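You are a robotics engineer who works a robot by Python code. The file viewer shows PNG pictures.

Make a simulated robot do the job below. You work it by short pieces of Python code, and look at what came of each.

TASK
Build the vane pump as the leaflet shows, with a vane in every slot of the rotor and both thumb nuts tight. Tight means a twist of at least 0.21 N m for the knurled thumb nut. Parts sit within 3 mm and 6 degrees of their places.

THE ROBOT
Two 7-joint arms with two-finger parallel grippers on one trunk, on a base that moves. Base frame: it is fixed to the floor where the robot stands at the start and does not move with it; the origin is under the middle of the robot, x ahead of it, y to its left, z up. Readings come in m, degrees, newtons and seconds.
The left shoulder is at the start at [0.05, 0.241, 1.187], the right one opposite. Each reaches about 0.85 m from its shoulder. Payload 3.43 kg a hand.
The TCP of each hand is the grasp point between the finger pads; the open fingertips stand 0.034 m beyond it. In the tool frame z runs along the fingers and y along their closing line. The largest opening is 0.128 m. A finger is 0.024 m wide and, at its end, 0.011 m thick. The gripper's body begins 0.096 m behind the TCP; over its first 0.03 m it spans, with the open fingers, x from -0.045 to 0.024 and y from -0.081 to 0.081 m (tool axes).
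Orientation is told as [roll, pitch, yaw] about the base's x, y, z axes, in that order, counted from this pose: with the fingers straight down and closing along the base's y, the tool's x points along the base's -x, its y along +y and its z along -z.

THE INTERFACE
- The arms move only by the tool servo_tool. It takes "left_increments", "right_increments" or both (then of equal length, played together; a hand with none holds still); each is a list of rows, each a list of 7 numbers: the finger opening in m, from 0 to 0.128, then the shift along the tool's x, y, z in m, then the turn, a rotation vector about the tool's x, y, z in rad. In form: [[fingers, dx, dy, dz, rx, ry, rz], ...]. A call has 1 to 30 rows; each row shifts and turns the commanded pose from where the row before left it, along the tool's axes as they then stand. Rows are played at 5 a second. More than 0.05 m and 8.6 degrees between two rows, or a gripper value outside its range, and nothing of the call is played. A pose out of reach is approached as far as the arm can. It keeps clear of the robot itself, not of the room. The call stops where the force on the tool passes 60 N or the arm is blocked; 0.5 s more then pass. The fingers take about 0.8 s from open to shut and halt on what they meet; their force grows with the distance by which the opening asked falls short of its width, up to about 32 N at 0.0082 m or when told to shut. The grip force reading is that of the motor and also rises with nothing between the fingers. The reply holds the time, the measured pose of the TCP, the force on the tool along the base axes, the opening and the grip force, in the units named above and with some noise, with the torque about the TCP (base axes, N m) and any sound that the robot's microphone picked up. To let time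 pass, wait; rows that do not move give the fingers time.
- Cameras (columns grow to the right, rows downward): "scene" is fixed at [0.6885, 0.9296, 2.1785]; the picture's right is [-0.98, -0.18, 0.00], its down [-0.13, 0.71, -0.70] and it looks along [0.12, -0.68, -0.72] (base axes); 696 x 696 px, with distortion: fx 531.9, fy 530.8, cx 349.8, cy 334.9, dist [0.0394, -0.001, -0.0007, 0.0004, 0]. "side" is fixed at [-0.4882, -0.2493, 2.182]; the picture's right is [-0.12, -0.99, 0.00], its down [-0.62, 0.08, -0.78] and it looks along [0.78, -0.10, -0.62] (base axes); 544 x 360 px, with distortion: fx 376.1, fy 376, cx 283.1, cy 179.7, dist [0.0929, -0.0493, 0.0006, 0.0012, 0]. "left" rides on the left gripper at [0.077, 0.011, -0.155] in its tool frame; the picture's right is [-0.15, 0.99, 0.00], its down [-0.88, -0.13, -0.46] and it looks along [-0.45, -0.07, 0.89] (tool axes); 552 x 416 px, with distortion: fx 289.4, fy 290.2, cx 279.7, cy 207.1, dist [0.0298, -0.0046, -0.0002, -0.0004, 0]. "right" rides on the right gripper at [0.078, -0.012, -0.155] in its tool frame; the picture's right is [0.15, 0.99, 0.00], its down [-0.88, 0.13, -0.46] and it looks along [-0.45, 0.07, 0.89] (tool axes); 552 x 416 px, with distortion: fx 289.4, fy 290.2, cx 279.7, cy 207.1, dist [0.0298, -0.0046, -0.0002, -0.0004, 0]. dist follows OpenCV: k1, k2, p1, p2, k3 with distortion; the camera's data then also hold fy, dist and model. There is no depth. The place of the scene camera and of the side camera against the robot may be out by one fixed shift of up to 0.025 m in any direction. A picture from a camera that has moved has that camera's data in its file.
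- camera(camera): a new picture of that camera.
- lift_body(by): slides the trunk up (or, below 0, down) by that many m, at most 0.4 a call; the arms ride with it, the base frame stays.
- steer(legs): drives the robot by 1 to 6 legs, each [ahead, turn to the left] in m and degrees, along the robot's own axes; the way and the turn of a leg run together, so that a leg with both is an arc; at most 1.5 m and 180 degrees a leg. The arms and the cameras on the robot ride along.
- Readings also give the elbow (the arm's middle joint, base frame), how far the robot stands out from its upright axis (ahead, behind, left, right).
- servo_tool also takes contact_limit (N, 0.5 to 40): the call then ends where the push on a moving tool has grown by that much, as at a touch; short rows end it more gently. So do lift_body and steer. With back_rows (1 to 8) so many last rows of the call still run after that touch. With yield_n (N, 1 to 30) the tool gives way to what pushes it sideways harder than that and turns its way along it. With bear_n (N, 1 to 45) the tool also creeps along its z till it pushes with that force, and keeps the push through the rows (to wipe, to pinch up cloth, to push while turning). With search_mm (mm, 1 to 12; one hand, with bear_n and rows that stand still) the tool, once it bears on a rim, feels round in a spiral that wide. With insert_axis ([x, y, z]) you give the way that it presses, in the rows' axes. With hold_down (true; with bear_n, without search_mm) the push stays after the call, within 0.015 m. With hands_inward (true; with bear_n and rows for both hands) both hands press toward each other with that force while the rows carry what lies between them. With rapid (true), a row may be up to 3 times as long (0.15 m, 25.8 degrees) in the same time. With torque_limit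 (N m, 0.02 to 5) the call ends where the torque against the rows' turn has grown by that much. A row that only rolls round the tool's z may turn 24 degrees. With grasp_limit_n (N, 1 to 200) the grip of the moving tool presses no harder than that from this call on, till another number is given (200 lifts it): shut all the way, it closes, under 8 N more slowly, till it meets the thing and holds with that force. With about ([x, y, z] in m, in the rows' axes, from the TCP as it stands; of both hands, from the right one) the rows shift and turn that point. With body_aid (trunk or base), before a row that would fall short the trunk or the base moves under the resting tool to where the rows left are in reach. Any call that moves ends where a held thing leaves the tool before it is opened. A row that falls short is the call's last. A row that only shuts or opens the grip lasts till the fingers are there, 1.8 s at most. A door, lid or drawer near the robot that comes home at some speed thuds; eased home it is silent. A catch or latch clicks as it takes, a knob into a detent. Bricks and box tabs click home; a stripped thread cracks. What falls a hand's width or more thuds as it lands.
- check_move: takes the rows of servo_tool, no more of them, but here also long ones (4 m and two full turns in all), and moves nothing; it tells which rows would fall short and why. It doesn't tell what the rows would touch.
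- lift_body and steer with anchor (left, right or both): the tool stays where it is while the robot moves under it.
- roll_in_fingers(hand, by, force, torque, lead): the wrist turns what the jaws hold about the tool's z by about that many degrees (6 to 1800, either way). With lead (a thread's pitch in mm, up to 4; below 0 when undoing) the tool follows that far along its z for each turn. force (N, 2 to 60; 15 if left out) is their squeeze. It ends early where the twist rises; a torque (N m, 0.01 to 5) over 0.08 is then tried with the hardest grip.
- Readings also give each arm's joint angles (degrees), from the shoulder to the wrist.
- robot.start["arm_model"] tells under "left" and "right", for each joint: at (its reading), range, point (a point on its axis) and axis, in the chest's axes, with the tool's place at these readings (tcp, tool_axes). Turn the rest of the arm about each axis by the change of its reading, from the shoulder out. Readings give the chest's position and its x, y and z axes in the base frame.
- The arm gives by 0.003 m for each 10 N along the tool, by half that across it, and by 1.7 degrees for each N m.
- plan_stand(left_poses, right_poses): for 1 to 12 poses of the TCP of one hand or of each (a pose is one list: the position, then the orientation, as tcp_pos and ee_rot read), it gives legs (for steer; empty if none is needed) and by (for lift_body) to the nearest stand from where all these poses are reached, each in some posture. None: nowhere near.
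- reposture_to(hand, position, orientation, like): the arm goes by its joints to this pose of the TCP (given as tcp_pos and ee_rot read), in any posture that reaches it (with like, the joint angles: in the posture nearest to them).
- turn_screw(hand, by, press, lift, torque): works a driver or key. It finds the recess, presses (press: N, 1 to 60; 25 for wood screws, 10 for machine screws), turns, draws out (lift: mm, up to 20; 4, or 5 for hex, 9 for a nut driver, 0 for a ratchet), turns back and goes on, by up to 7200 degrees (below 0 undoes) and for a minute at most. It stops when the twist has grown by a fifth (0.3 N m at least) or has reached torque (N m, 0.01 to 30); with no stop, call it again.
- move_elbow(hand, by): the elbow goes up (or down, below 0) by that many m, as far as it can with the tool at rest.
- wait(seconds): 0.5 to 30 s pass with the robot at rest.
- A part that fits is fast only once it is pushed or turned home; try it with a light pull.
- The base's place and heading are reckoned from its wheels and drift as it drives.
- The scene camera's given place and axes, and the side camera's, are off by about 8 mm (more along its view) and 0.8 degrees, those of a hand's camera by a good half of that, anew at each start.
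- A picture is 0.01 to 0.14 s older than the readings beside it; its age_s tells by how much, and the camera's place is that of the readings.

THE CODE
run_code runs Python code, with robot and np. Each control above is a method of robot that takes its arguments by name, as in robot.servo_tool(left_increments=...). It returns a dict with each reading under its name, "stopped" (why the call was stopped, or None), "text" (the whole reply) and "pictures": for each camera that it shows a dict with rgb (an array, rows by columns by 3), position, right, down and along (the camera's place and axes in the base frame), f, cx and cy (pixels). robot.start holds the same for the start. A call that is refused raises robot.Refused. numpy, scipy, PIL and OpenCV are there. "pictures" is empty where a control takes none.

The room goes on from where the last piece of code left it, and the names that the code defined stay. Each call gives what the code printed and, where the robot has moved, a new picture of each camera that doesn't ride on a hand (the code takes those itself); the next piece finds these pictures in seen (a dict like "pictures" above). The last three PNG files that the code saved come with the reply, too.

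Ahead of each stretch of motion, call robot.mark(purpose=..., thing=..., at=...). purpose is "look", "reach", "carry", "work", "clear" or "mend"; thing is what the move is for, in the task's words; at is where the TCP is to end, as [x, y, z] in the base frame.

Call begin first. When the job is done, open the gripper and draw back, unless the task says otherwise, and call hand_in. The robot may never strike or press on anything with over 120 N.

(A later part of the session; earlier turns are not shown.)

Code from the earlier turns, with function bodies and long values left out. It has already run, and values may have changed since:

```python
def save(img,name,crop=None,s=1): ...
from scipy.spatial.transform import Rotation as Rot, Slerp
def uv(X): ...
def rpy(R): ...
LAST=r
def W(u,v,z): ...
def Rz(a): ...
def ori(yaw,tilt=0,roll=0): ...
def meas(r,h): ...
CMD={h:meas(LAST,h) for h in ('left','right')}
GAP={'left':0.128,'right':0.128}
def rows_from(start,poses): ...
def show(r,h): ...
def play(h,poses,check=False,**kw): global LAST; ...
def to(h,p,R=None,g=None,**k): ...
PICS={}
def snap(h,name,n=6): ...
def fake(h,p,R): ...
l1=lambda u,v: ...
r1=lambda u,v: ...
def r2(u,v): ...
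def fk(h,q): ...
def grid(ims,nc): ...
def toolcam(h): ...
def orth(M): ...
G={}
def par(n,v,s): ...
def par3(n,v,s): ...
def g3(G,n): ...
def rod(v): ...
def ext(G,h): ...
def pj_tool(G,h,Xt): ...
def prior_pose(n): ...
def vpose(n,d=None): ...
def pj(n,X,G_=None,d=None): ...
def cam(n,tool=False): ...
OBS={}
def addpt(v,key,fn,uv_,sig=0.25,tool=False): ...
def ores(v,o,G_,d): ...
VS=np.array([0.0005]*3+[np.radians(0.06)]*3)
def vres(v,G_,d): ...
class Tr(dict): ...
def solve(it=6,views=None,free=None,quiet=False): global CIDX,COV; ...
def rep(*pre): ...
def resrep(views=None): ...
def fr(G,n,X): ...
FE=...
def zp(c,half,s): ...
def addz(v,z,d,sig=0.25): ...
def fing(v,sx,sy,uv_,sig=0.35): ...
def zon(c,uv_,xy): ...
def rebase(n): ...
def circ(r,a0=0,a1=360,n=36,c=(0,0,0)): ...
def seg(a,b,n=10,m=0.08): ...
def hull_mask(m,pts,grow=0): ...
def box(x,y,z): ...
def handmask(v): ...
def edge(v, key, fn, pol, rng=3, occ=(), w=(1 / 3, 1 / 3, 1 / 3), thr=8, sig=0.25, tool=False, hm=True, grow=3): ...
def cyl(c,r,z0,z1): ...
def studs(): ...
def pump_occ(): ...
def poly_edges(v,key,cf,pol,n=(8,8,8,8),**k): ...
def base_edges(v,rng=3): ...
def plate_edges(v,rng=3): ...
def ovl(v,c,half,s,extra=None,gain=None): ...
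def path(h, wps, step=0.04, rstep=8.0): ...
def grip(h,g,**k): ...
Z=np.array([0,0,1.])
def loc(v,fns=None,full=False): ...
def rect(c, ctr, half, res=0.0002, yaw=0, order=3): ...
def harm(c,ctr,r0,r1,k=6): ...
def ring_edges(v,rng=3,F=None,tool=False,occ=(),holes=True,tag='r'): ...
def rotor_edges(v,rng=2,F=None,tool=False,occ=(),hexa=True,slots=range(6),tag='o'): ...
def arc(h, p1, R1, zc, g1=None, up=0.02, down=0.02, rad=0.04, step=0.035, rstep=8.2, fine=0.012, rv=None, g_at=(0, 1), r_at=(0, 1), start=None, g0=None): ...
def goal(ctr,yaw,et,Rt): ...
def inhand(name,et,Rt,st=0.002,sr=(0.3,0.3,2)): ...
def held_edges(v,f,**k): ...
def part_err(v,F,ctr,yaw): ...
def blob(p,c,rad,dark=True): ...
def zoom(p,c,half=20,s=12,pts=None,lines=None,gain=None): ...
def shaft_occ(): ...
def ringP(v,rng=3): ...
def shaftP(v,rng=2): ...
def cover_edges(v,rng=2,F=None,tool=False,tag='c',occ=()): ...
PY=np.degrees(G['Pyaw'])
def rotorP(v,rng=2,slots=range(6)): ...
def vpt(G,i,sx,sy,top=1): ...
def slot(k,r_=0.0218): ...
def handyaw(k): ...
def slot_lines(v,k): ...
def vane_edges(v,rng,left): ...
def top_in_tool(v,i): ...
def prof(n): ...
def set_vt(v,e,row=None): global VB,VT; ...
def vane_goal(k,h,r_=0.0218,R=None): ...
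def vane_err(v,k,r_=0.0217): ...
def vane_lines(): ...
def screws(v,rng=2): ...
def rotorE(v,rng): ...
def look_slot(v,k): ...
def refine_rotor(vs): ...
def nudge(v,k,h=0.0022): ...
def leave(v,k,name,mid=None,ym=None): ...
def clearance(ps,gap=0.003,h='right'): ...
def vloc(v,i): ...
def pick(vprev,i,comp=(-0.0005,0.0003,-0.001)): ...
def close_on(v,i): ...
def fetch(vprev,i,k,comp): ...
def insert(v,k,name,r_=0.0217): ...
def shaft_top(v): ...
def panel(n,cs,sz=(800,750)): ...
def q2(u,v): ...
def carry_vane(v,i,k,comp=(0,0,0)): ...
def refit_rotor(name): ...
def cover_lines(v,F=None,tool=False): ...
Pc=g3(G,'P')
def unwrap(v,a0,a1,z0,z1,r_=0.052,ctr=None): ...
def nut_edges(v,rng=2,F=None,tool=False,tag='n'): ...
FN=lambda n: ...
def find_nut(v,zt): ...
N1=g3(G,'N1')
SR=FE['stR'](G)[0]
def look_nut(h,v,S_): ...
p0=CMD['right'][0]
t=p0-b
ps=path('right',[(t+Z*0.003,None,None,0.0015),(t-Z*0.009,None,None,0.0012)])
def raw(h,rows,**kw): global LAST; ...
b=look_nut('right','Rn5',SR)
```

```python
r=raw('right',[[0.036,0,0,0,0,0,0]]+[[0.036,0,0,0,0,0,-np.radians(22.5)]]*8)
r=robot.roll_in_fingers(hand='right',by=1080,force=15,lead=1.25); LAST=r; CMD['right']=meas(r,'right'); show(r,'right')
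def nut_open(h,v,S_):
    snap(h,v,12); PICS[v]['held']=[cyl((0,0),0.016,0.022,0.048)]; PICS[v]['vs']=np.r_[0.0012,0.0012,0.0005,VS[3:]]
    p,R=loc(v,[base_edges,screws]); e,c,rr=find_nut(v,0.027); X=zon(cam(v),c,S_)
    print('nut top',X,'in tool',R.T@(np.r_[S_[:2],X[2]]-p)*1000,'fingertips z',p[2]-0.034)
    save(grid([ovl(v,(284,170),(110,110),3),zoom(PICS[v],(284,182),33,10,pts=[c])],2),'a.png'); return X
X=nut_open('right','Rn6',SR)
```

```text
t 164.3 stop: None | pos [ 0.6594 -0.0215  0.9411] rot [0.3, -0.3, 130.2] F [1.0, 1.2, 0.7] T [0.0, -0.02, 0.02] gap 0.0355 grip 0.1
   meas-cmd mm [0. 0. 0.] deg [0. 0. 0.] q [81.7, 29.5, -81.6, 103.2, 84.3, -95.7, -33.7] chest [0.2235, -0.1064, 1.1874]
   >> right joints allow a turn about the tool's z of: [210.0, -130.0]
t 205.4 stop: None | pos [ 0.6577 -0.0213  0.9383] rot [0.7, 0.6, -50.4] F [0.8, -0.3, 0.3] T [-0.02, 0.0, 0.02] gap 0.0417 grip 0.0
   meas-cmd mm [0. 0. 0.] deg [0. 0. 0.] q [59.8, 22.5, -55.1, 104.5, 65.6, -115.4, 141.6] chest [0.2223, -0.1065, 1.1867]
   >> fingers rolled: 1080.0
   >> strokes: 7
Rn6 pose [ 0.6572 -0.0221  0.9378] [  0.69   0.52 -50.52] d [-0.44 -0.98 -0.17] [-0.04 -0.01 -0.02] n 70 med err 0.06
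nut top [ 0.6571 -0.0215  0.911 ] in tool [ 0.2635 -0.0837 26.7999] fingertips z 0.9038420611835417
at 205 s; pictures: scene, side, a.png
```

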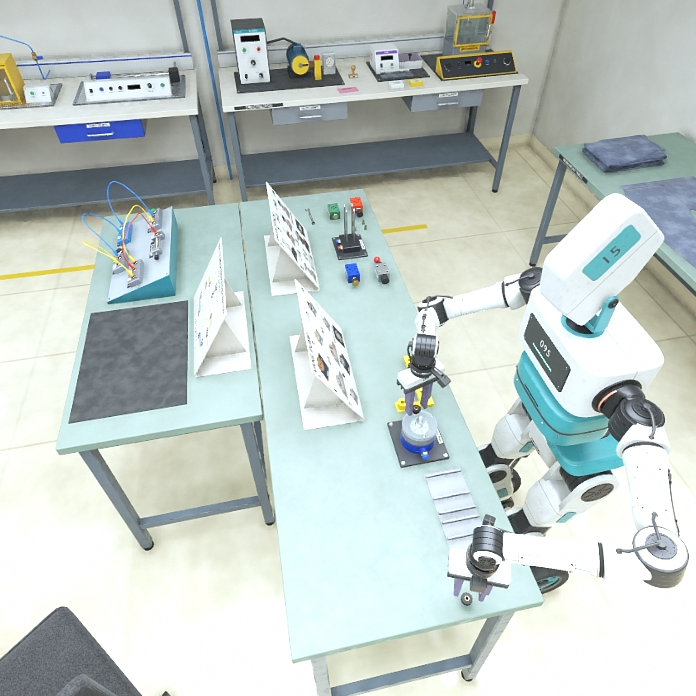

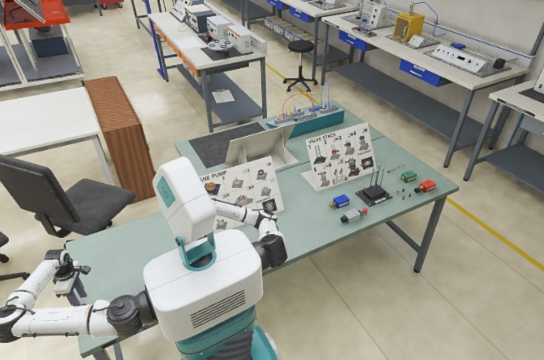

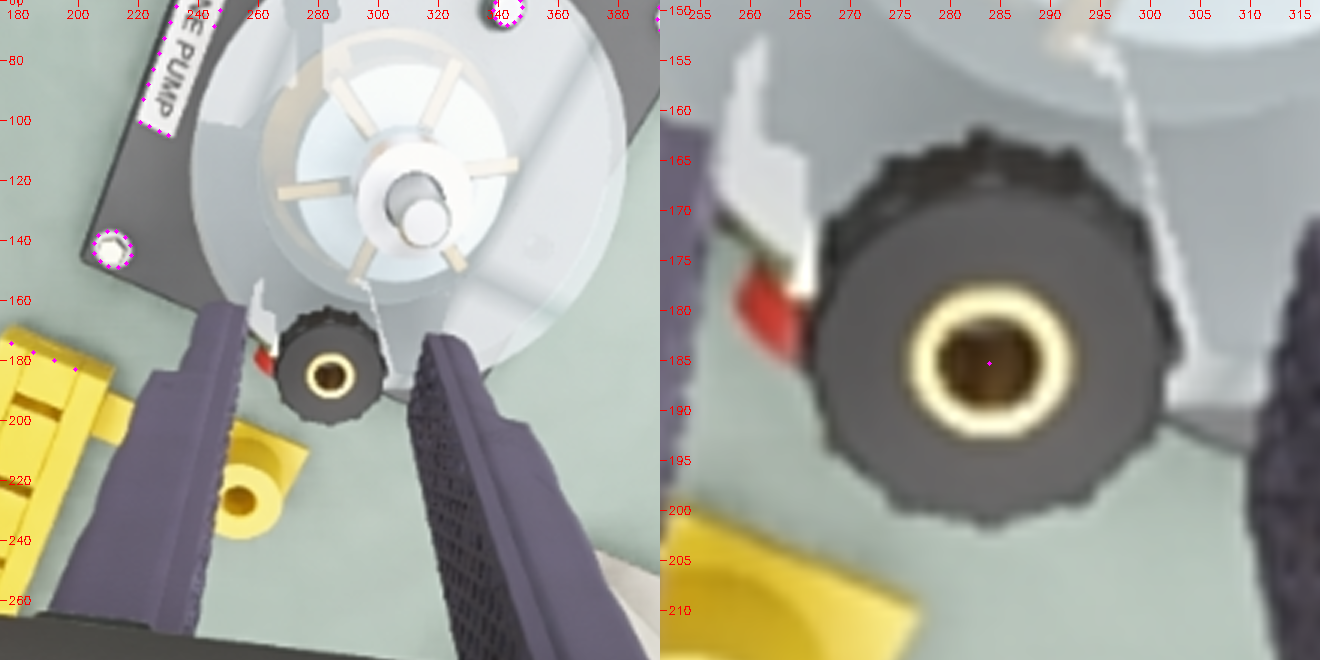

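```python
print(LAST['right_elbow'])
r=raw('right',[[0.037,0,0,-0.0007,0,0,0]]+[[0.037,0,0,0,0,0,-np.radians(23.5)]]*10+[[0.037,0,0,0,0,0,0]])
print(r['right_elbow'])
X=nut_open('right','Rn7',SR)
```

```text
[0.6447, -0.3011, 1.0492]
t 208.6 stop: None | pos [ 0.657  -0.0214  0.939 ] rot [-0.7, 0.2, -175.5] F [0.3, -0.8, 0.0] T [0.02, -0.03, -0.02] gap 0.0369 grip 0.1
   meas-cmd mm [0. 0. 0.] deg [0. 0. 0.] q [82.9, 30.3, -83.3, 104.2, 84.6, -93.7, -87.6] chest [0.222, -0.1062, 1.1859]
   >> right joints allow a turn about the tool's z of: [260.0, -80.0]
[0.6757, -0.3224, 1.1525]
Rn7 pose [ 0.657  -0.0216  0.9386] [  -0.78    0.21 -175.52] d [-1.37  0.22  0.14] [ 0.    0.04 -0.05] n 64 med err 0.1
nut top [ 0.657  -0.0214  0.911 ] in tool [-0.0155  0.3245 27.511 ] fingertips z 0.9045552666201461
at 209 s; pictures: scene, side, a.png
```

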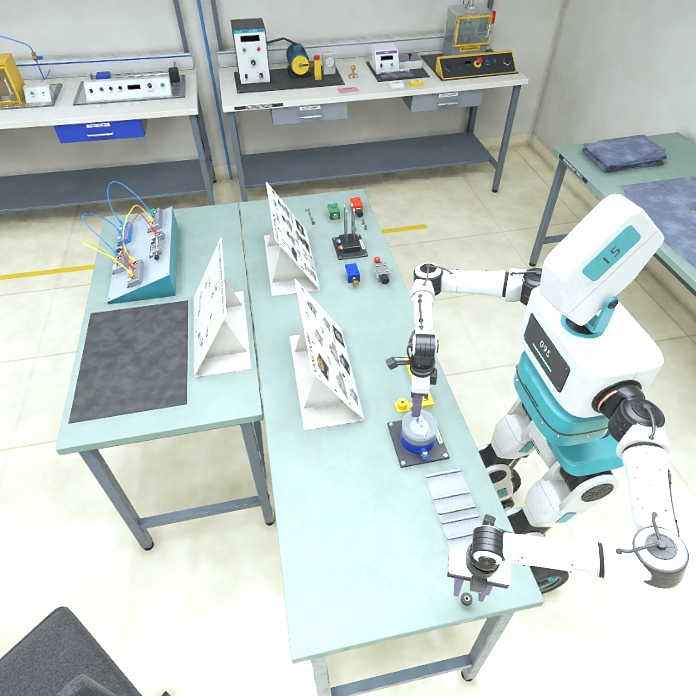

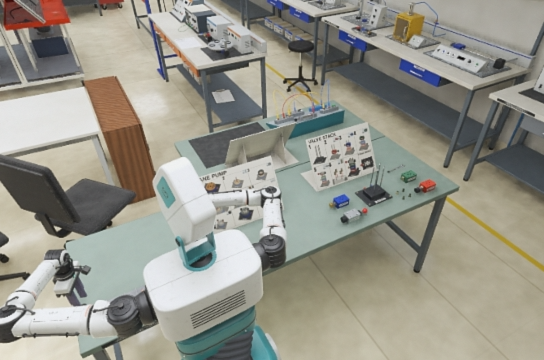

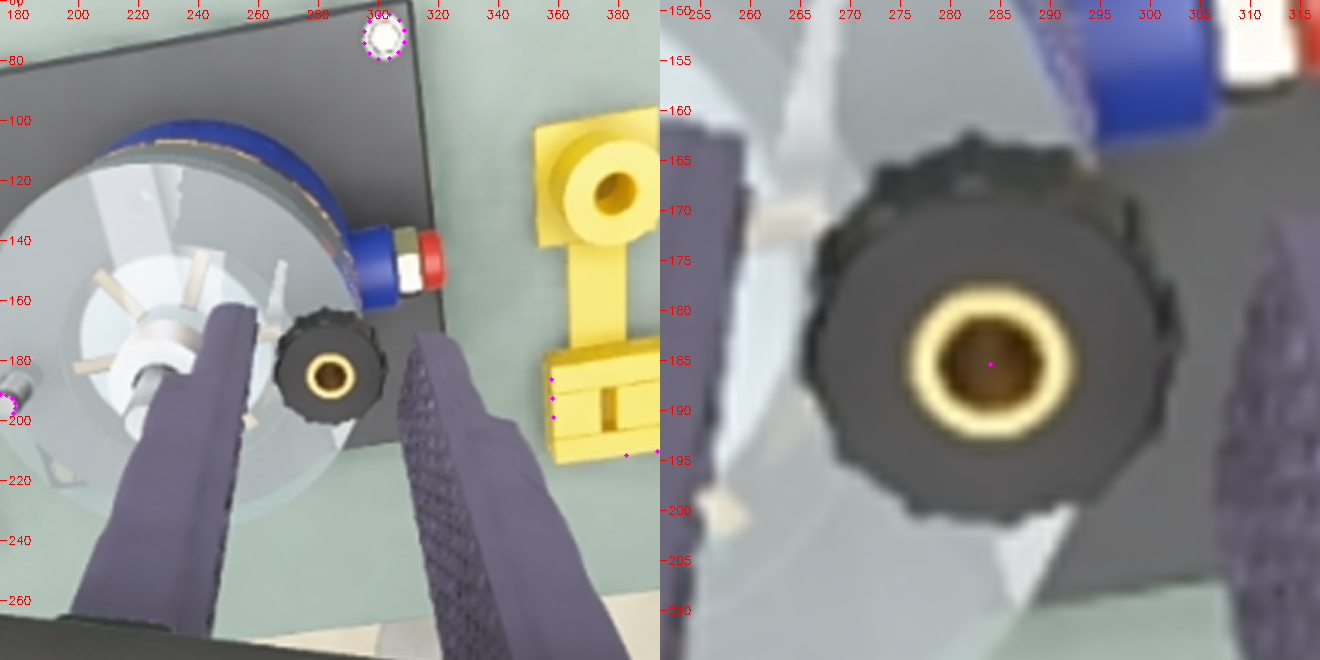

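```python
p,R=vpose('Rn7'); rv=0.85*Rot.from_matrix(R.T@ori(rpy(R)[2])).as_rotvec()
r=raw('right',[[0.031,0,0.0002,0,*map(float,rv)]],about=[0,0,0.03])
r=robot.roll_in_fingers(hand='right',by=900,force=15,lead=0.2,torque=0.3); LAST=r; CMD['right']=meas(r,'right'); show(r,'right')
X=nut_open('right','Rn8',SR)
```

```text
t 209.4 stop: None | pos [ 0.6566 -0.0208  0.9394] rot [-0.3, 0.3, -175.4] F [0.8, -0.2, -0.5] T [0.02, -0.03, -0.03] gap 0.0305 grip 0.1
   meas-cmd mm [0. 0. 0.] deg [0. 0. 0.] q [83.1, 29.8, -83.5, 104.1, 84.6, -94.1, -87.3] chest [0.2219, -0.106, 1.1859]
   >> right joints allow a turn about the tool's z of: [260.0, -80.0]
t 221.2 stop: the twist at the wrist rose to the torque asked for | pos [ 0.6573 -0.021   0.9382] rot [0.0, 0.2, -10.8] F [-0.6, -0.6, -0.2] T [-0.02, 0.03, -0.01] gap 0.042 grip 0.0
   meas-cmd mm [0. 0. 0.] deg [0. 0. 0.] q [72.0, 27.5, -70.1, 103.7, 76.8, -104.3, 106.0] chest [0.2219, -0.106, 1.1859]
   >> fingers rolled: 184.0
   >> strokes: 3
   >> stopped: the twist at the wrist rose to the torque asked for
Rn8 pose [ 0.6576 -0.0214  0.9379] [  0.12   0.11 -10.82] d [-0.09 -0.38 -0.32] [ 0.07 -0.02 -0.01] n 113 med err 0.07
nut top [ 0.6571 -0.0214  0.9106] in tool [ 0.4075 -0.278  27.347 ] fingertips z 0.9039065630493548
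at 221 s; pictures: scene, side, a.png
```

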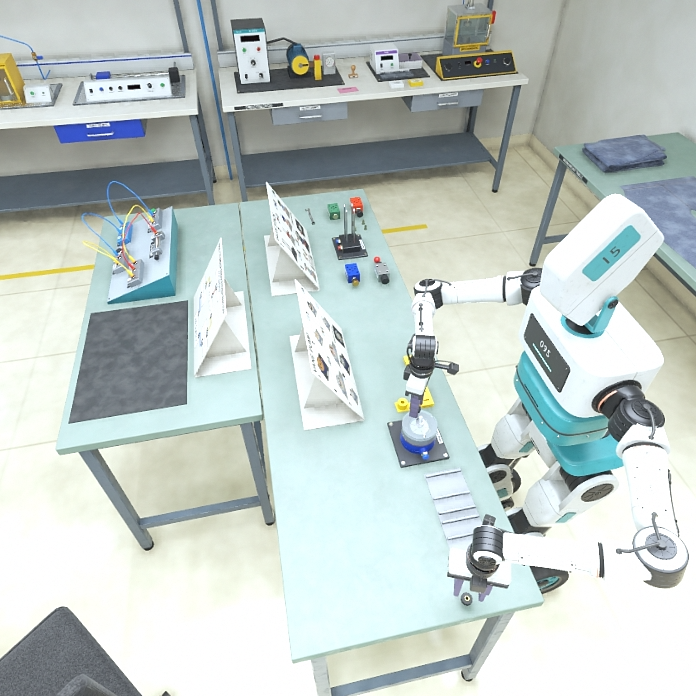

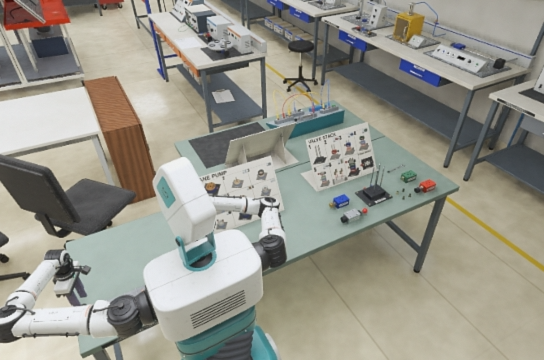

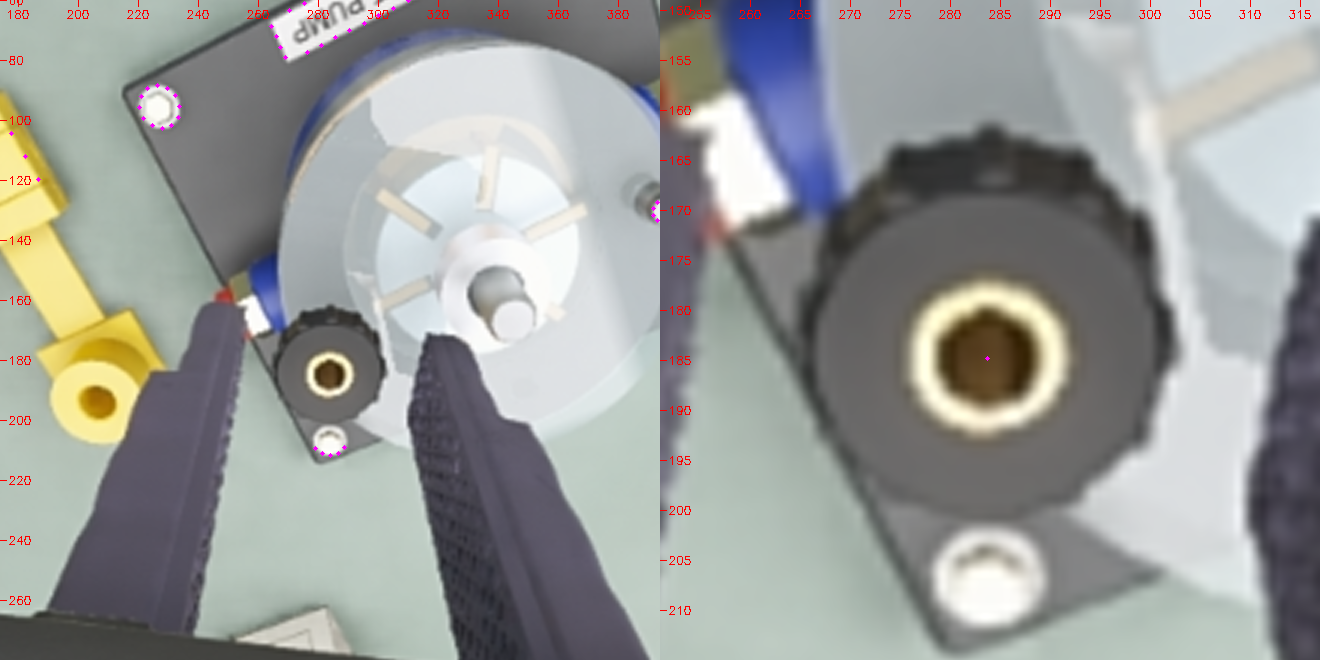

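```python
rebase('Rn8'); GAP['right']=0.042
wp=Pc+Rz(PY)@np.array([-0.025,-0.23,0]); wp[2]=1.03
robot.mark(purpose='clear',thing='thumb nut',at=list(wp))
ps=arc('right',wp,ori(34),1.0,up=0.03,down=0,rad=0.1,step=0.04,fine=0.012); ps+=[ps[-1]]*2
r=play('right',ps); v='Rz1'; snap('right',v,14); loc(v,[base_edges,screws])
def nut_lines(v,S_,zt):
    return [pj(v,circ(r_,0,359,c=(S_[0],S_[1],z))) for r_,z in ((0.0125,zt),(0.0075,0.8892))]
q=pj(v,SR)[0]
save(grid([zoom(PICS[v],q,22,14,lines=nut_lines(v,SR,0.9104)),zoom(PICS[v],q,22,14),zoom(PICS['Rw1'],pj('Rw1',N1)[0]-[2,4],22,14,lines=[pj('Rw1',circ(r_,0,359,c=(N1[0],N1[1],z))) for r_,z in ((0.0125,N1[2]),(0.0075,N1[2]-0.0212))]),zoom(PICS[v],q+[0,0],77,4)],2),'a.png')
v='Ln2'; snap('left',v,12); p,R=vpose(v); e,c,rr=find_nut(v,p[2]-0.8202); print(p,rpy(R),e)
```

```text
t 223.6 stop: None | pos [ 0.7066 -0.2018  1.0315] rot [0.1, 0.0, 33.9] F [0.0, -0.5, 0.8] T [0.0, 0.0, 0.05] gap 0.042 grip 0.1
   meas-cmd mm [-0.1  1.8  1.5] deg [ 0.08  0.06 -0.1 ] q [89.3, 61.1, -73.3, 113.7, 96.4, -104.8, 43.1] chest [0.2228, -0.1052, 1.1841]
   >> right joints allow a turn about the tool's z of: [130.0, -210.0]
Rz1 pose [ 0.7071 -0.202   1.0318] [ 0.12  0.08 33.98] d [-0.05 -0.15  0.27] [-0.    0.03  0.1 ] n 106 med err 0.11
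[0.4789 0.4506 0.8801] [ 0.0969  0.0995 90.276 ] [-0.0018  0.0003  0.0599]
at 224 s; pictures: scene, side, a.png
```

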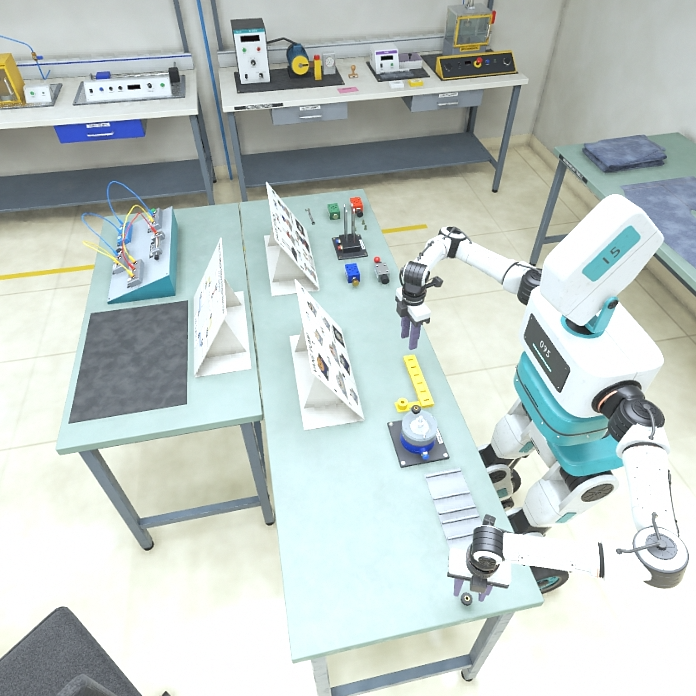

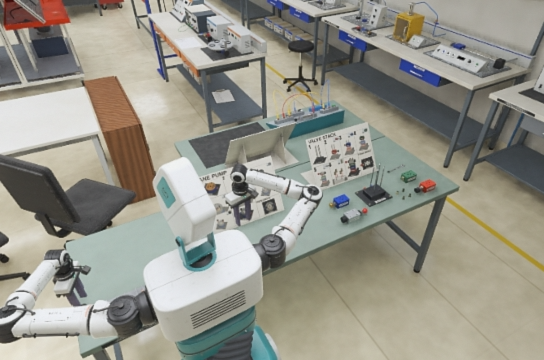

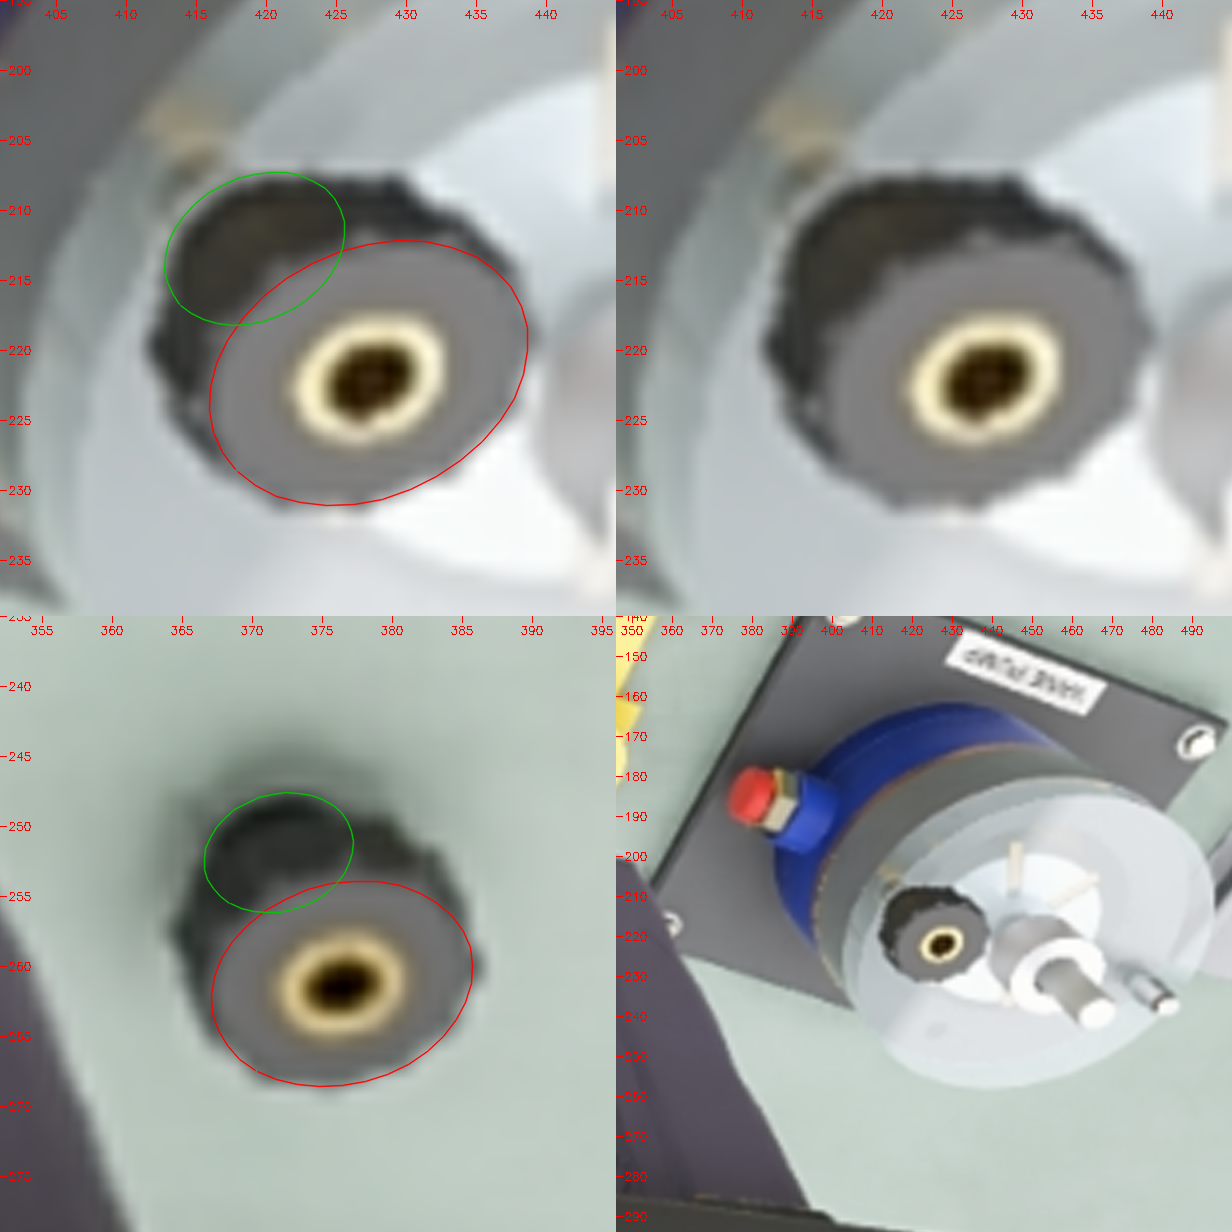

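```python
rebase('Ln2'); p0,R0=CMD['left']; Xn=p0+R0@e; tp=Xn+Z*0.0272
robot.mark(purpose='reach',thing='thumb nut',at=list(tp))
ps=to('left',tp,ori(120),0.046,n=4); ps.append(ps[-1])
r=play('left',ps); v='Ln3'; snap('left',v,12); p,R=vpose(v); e,c,rr=find_nut(v,p[2]-0.8202); print(e,c,rr)
assert np.abs(e-[0,0,0.026]).max()<0.004
rebase(v); p1=p+R@(e-[0,0,0.026])
r=play('left',[(0.038,p1,R),(0.031,p1,R),(0.012,p1,R)])
v='Ln4'; snap('left',v,12); p,R=vpose(v); zt=0.5*(p[2]-0.8202+0.026)
e,c,rr=find_nut(v,zt); print(e,c,rr); NT=e.copy(); NH=0.0205
save(zoom(PICS[v],(283,185),40,8,pts=[c]),'b.png')
assert 0.022<r['left_finger_gap']<0.029 and abs(e[0])<0.0015
SL=FE['stL'](G)[0]; TR=ori(215); tp=SL+Z*0.006-TR@(NT+[0,0,NH])
rebase(v); robot.mark(purpose='carry',thing='thumb nut',at=list(tp-Z*0.009))
ps=arc('left',tp,TR,0.97,up=0.016,down=0.01,rad=0.12,step=0.042,fine=0.008); ps+=[ps[-1]]*2
print([tuple(np.round(np.r_[Rz(-PY)[:2]@(q[1]-Pc),q[1][2]-0.046],3).tolist()) for q in ps])
c=robot.check_move(left_increments=rows_from(CMD['left'],ps))['text']; print(c); assert 'every row' in c
r=play('left',ps); b=look_nut('left','Ln5',SL)
```

```text
t 224.7 stop: None | pos [0.4796 0.4528 0.8465] rot [-0.2, 0.3, 119.8] F [0.6, -0.1, -0.6] T [-0.03, -0.04, -0.01] gap 0.0458 grip 0.1
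   meas-cmd mm [ 1.1  0.5 -0.9] deg [-0.16 -0.32 -0.2 ] q [88.8, 66.2, -107.0, 92.1, -91.1, 71.7, -57.7] chest [0.2226, -0.1054, 1.1841]
   >> left joints allow a turn about the tool's z of: [110.0, -230.0]
[-0.001   0.0002  0.027 ] [282.6443 184.2101] 5.525803863089992
t 226.0 stop: None | pos [0.4776 0.4517 0.845 ] rot [-0.2, 0.4, 119.7] F [0.3, 0.6, 0.2] T [0.0, 0.01, 0.01] gap 0.0252 grip 31.9
   meas-cmd mm [-1.1 -1.1 -1.2] deg [-0.06 -0.04 -0.12] q [88.7, 66.2, -107.0, 91.9, -91.1, 71.5, -58.0] chest [0.2227, -0.1054, 1.1841]
   >> left joints allow a turn about the tool's z of: [110.0, -230.0]
[ 0.0003 -0.0001  0.0255] [282.0075 183.3077] 5.526596279450344
[(0.019, 0.463, 0.807), (0.019, 0.463, 0.815), (0.019, 0.458, 0.855), (0.018, 0.439, 0.891), (0.016, 0.405, 0.914), (0.015, 0.366, 0.923), (0.013, 0.325, 0.924), (0.011, 0.285, 0.924), (0.009, 0.244, 0.924), (0.007, 0.204, 0.924), (0.005, 0.163, 0.924), (0.003, 0.122, 0.924), (0.002, 0.082, 0.922), (-0.0, 0.043, 0.914), (-0.0, 0.043, 0.909), (-0.0, 0.043, 0.904), (-0.0, 0.043, 0.904), (-0.0, 0.043, 0.904)]
every row is in reach
t 229.7 stop: None | pos [0.6281 0.058  0.9485] rot [-0.2, -0.1, -145.0] F [0.5, -0.3, 0.4] T [-0.02, -0.03, -0.02] gap 0.0255 grip 32.0
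   meas-cmd mm [ 4.6  0.5 -1.9] deg [ 0.11  0.2  -0.  ] q [98.9, 9.9, -100.8, 89.5, -81.0, 81.1, 89.5] chest [0.2228, -0.1063, 1.1842]
   >> left joints allow a turn about the tool's z of: [260.0, -80.0]
Ln5 pose [0.6263 0.0583 0.9489] [  -0.18   -0.12 -144.96] d [-1.06 -0.35 -0.02] [-0.08  0.05  0.04] n 50 med err 0.1
nut in tool [ 0.3291 -0.0962 25.5321] nut bottom - stud top [2.6733 0.8811 4.5192] nut top [0.6264 0.0586 0.9233]
at 230 s; pictures: scene, side, b.png, a.png
```

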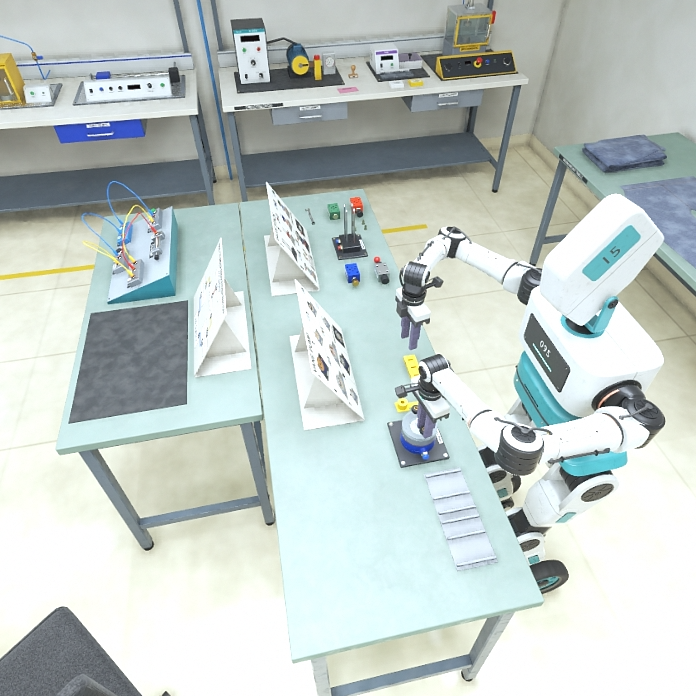

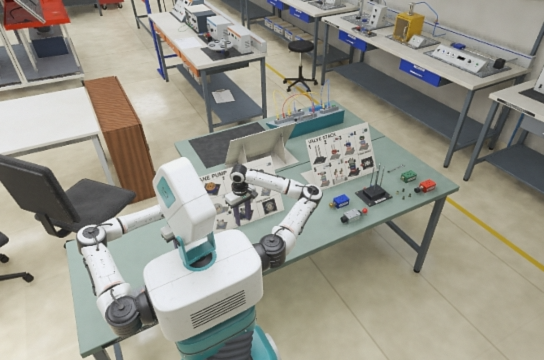

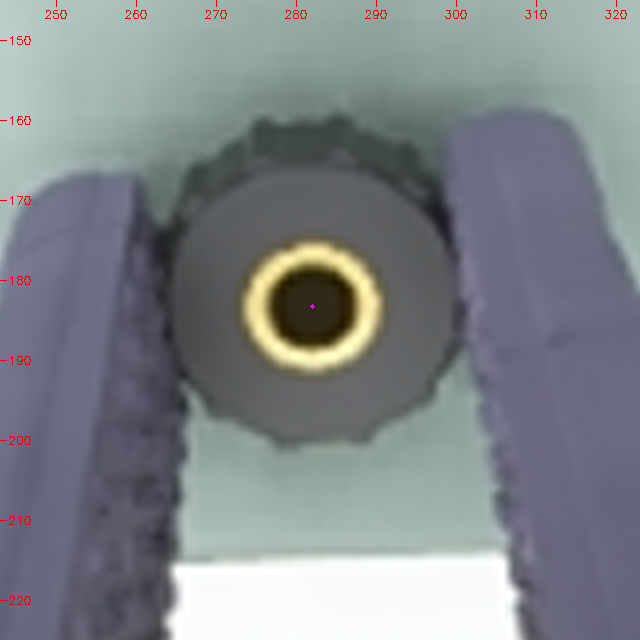

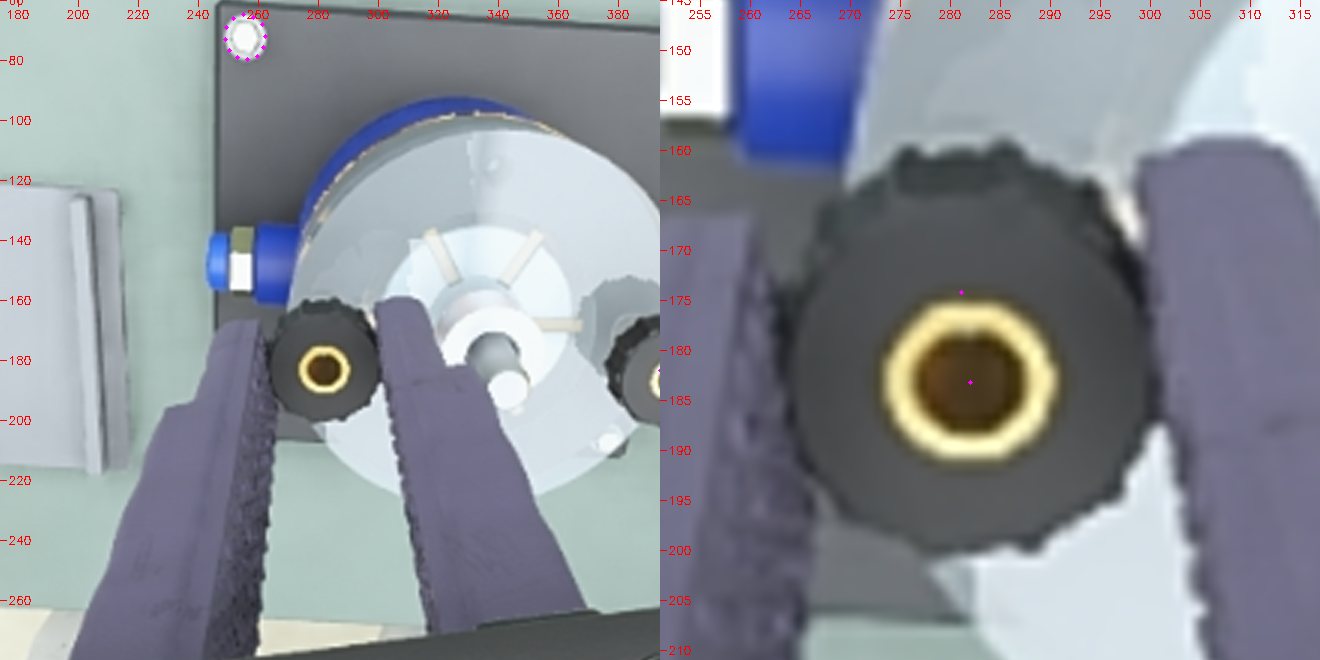

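```python
_be=base_edges
def base_edges(v,rng=3):
    _be(v,rng); OBS[v].pop('eSt-1',None); OBS[v].pop('eSt1',None)
_po=pump_occ
def pump_occ(): return _po()+[cyl(SR,0.0145,0.889,0.911)]
b=look_nut('left','Ln5b',SL)
rebase('Ln5b'); p0=CMD['left'][0]; t=p0-b
ps=path('left',[(t+Z*0.002,None,None,0.0014),(t-Z*0.009,None,None,0.0012)])
r=play('left',ps,contact_limit=4)
b=look_nut('left','Ln6',SL)
```

```text
Ln5b pose [0.6263 0.0581 0.9491] [  -0.22   -0.07 -144.96] d [-1.12 -0.52  0.22] [-0.02  0.03  0.04] n 48 med err 0.08
nut in tool [ 0.3286 -0.0959 25.5321] nut bottom - stud top [2.6253 0.7544 4.7599] nut top [0.6264 0.0584 0.9236]
t 232.7 stop: stopped in row 12 (left hand): the force on the tool changed by as much as was asked; the commanded pose now lies on the row's line, as far along as the tool got | pos [0.6228 0.058  0.9406] rot [0.1, 0.3, -144.9] F [3.2, 0.1, 0.5] T [0.0, 0.01, 0.01] gap 0.0255 grip 31.9
   meas-cmd mm [-0.8  0.7  5.2] deg [-0.05 -0.49  0.06] q [98.2, 10.1, -101.4, 90.7, -82.2, 80.0, 90.6] chest [0.223, -0.1064, 1.1842]
   >> left joints allow a turn about the tool's z of: [260.0, -80.0]
   >> stopped in row 12 (left hand): the force on the tool changed by as much as was asked; the commanded pose now lies on the row's line, as far along as the tool got
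Ln6 pose [0.623  0.0571 0.9404] [  -0.03    0.33 -144.89] d [ 0.04 -0.75 -0.38] [ 0.04 -0.    0.01] n 46 med err 0.08
nut in tool [ 0.4005 -0.1165 25.5321] nut bottom - stud top [-0.2821 -0.1457 -3.9953] nut top [0.6233 0.0575 0.9148]
at 233 s; pictures: scene, side, a.png
```

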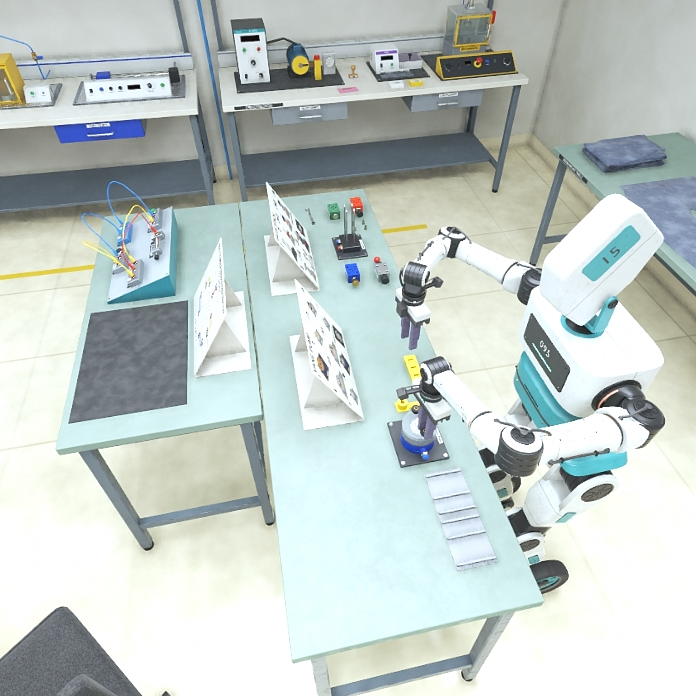

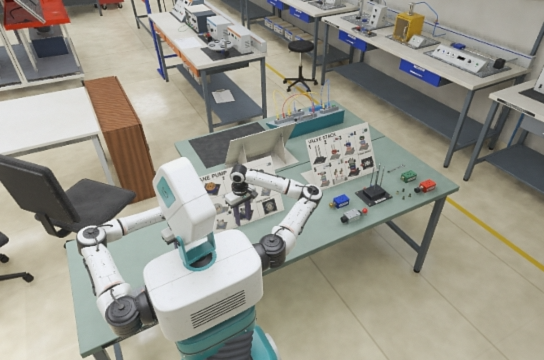

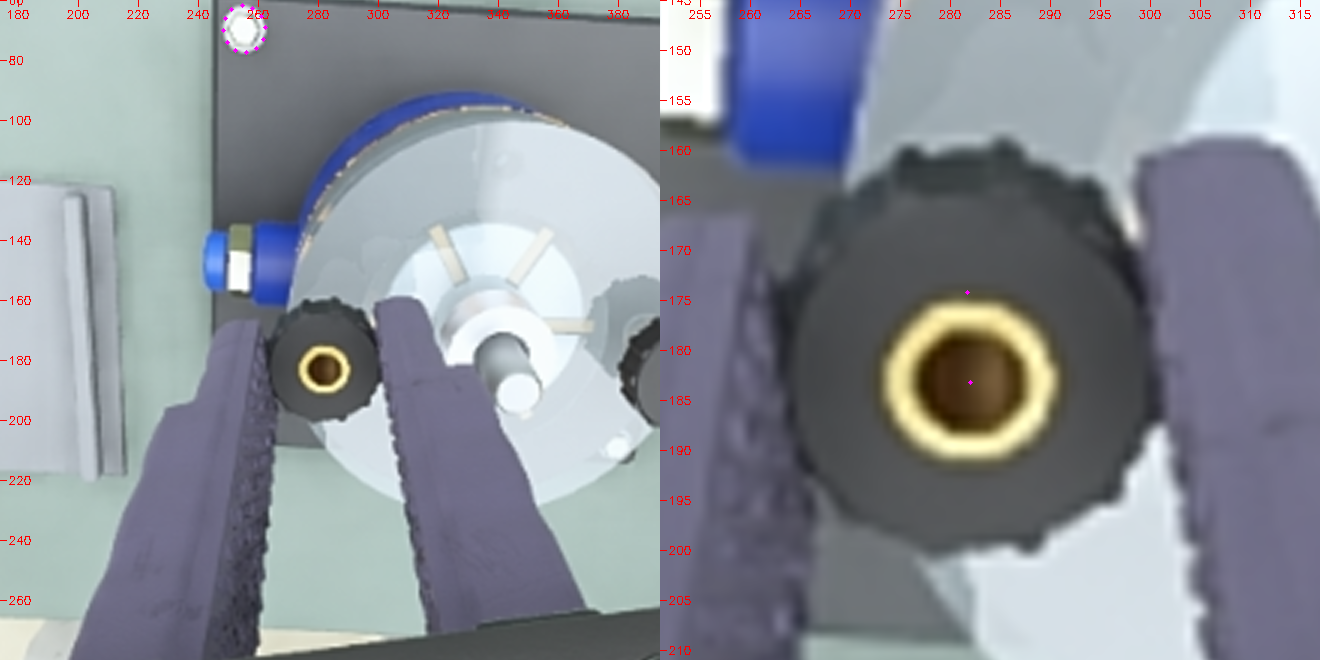

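```python
robot.mark(purpose='work',thing='thumb nut',at=[SL[0],SL[1],0.938])
R=vpose('Ln6')[1]; d=R.T@np.array([0.0012,0.0002,0])
r=raw('left',[[0.012,float(d[0]),float(d[1]),0,0,0,np.radians(8)]]+[[0.012,0,0,0,0,0,np.radians(14.5)]]*14+[[0.012,0,0,0,0,0,0]]*2,bear_n=4,torque_limit=0.2)
b=look_nut('left','Ln7',SL)
if r['stopped'] is None: r=raw('left',[[0.012,0,0,-0.0011,0,0,0]]*2+[[0.012,0,0,0,0,0,0]]*2)
```

```text
t 236.2 stop: None | pos [0.6252 0.0574 0.9401] rot [0.2, 0.0, 4.0] F [1.6, 2.1, 5.5] T [-0.19, -0.11, 0.01] gap 0.0255 grip 32.1
   meas-cmd mm [0. 0. 0.] deg [0. 0. 0.] q [92.5, 10.6, -94.8, 90.0, -87.6, 85.8, -120.4] chest [0.2227, -0.1064, 1.1843]
   >> left joints allow a turn about the tool's z of: [50.0, -290.0]
Ln7 pose [0.6245 0.0575 0.9403] [0.16 0.   4.3 ] d [0.6  0.2  0.08] [-0.03 -0.01  0.26] n 75 med err 0.08
nut in tool [ 0.3893 -0.102  25.5321] nut bottom - stud top [ 0.4417 -0.1661 -4.0484] nut top [0.6241 0.0575 0.9148]
t 237.1 stop: None | pos [0.6251 0.0574 0.9401] rot [0.1, -0.1, 3.8] F [5.6, 0.1, -2.1] T [-0.04, -0.13, 0.02] gap 0.0255 grip 32.9
   meas-cmd mm [0. 0. 0.] deg [0. 0. 0.] q [92.5, 10.8, -94.8, 90.4, -87.7, 85.7, -120.6] chest [0.2236, -0.1044, 1.1851]
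   >> left joints allow a turn about the tool's z of: [50.0, -290.0]
at 237 s; pictures: scene, side, a.png
```

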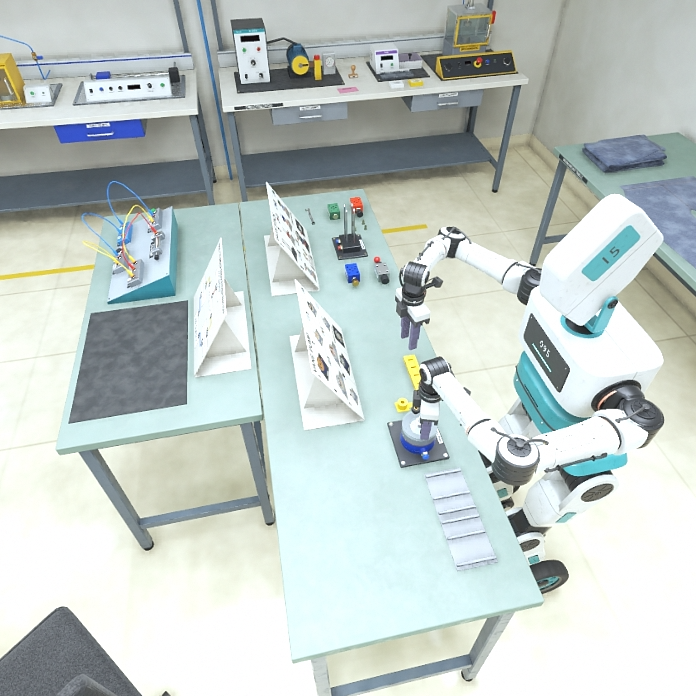

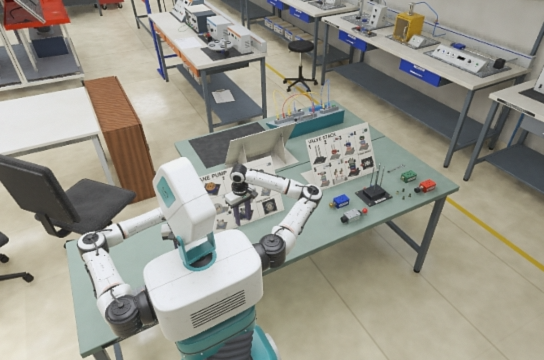

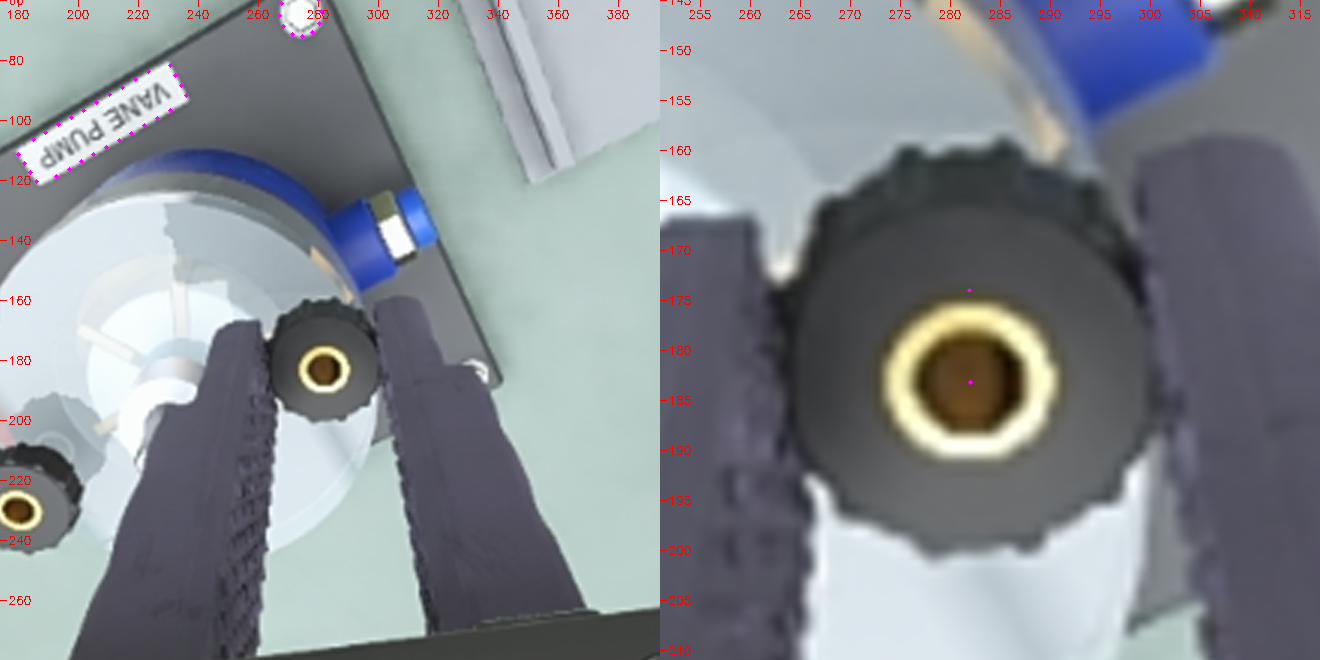

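```python
R=meas(LAST,'left')[1]; d=R.T@np.array([0.0012,0.0,0])
r=raw('left',[[0.036,float(d[0]),float(d[1]),0,0,0,0]]+[[0.036,0,0,0,0,0,0]]*2+[[0.036,0,0,0,0,0,-np.radians(23.5)]]*9+[[0.036,0,0,0,0,0,0]])
X=nut_open('left','Ln8',SL)
```

```text
t 240.0 stop: None | pos [0.6234 0.0586 0.9407] rot [-0.3, -0.3, -144.0] F [0.0, -0.2, -0.1] T [-0.01, -0.02, 0.01] gap 0.0363 grip 0.1
   meas-cmd mm [0. 0. 0.] deg [0. 0. 0.] q [95.9, 10.3, -98.6, 89.9, -83.9, 82.8, 91.1] chest [0.2227, -0.1057, 1.1841]
   >> left joints allow a turn about the tool's z of: [260.0, -80.0]
Ln8 pose [0.6239 0.0582 0.9404] [  -0.24   -0.21 -144.47] d [ 0.41  0.46 -0.85] [ 0.02 -0.05 -0.54] n 45 med err 0.17
nut top [0.6236 0.0578 0.9153] in tool [-0.3475  0.3584 25.1058] fingertips z 0.9064004297802613
at 240 s; pictures: scene, side, a.png
```

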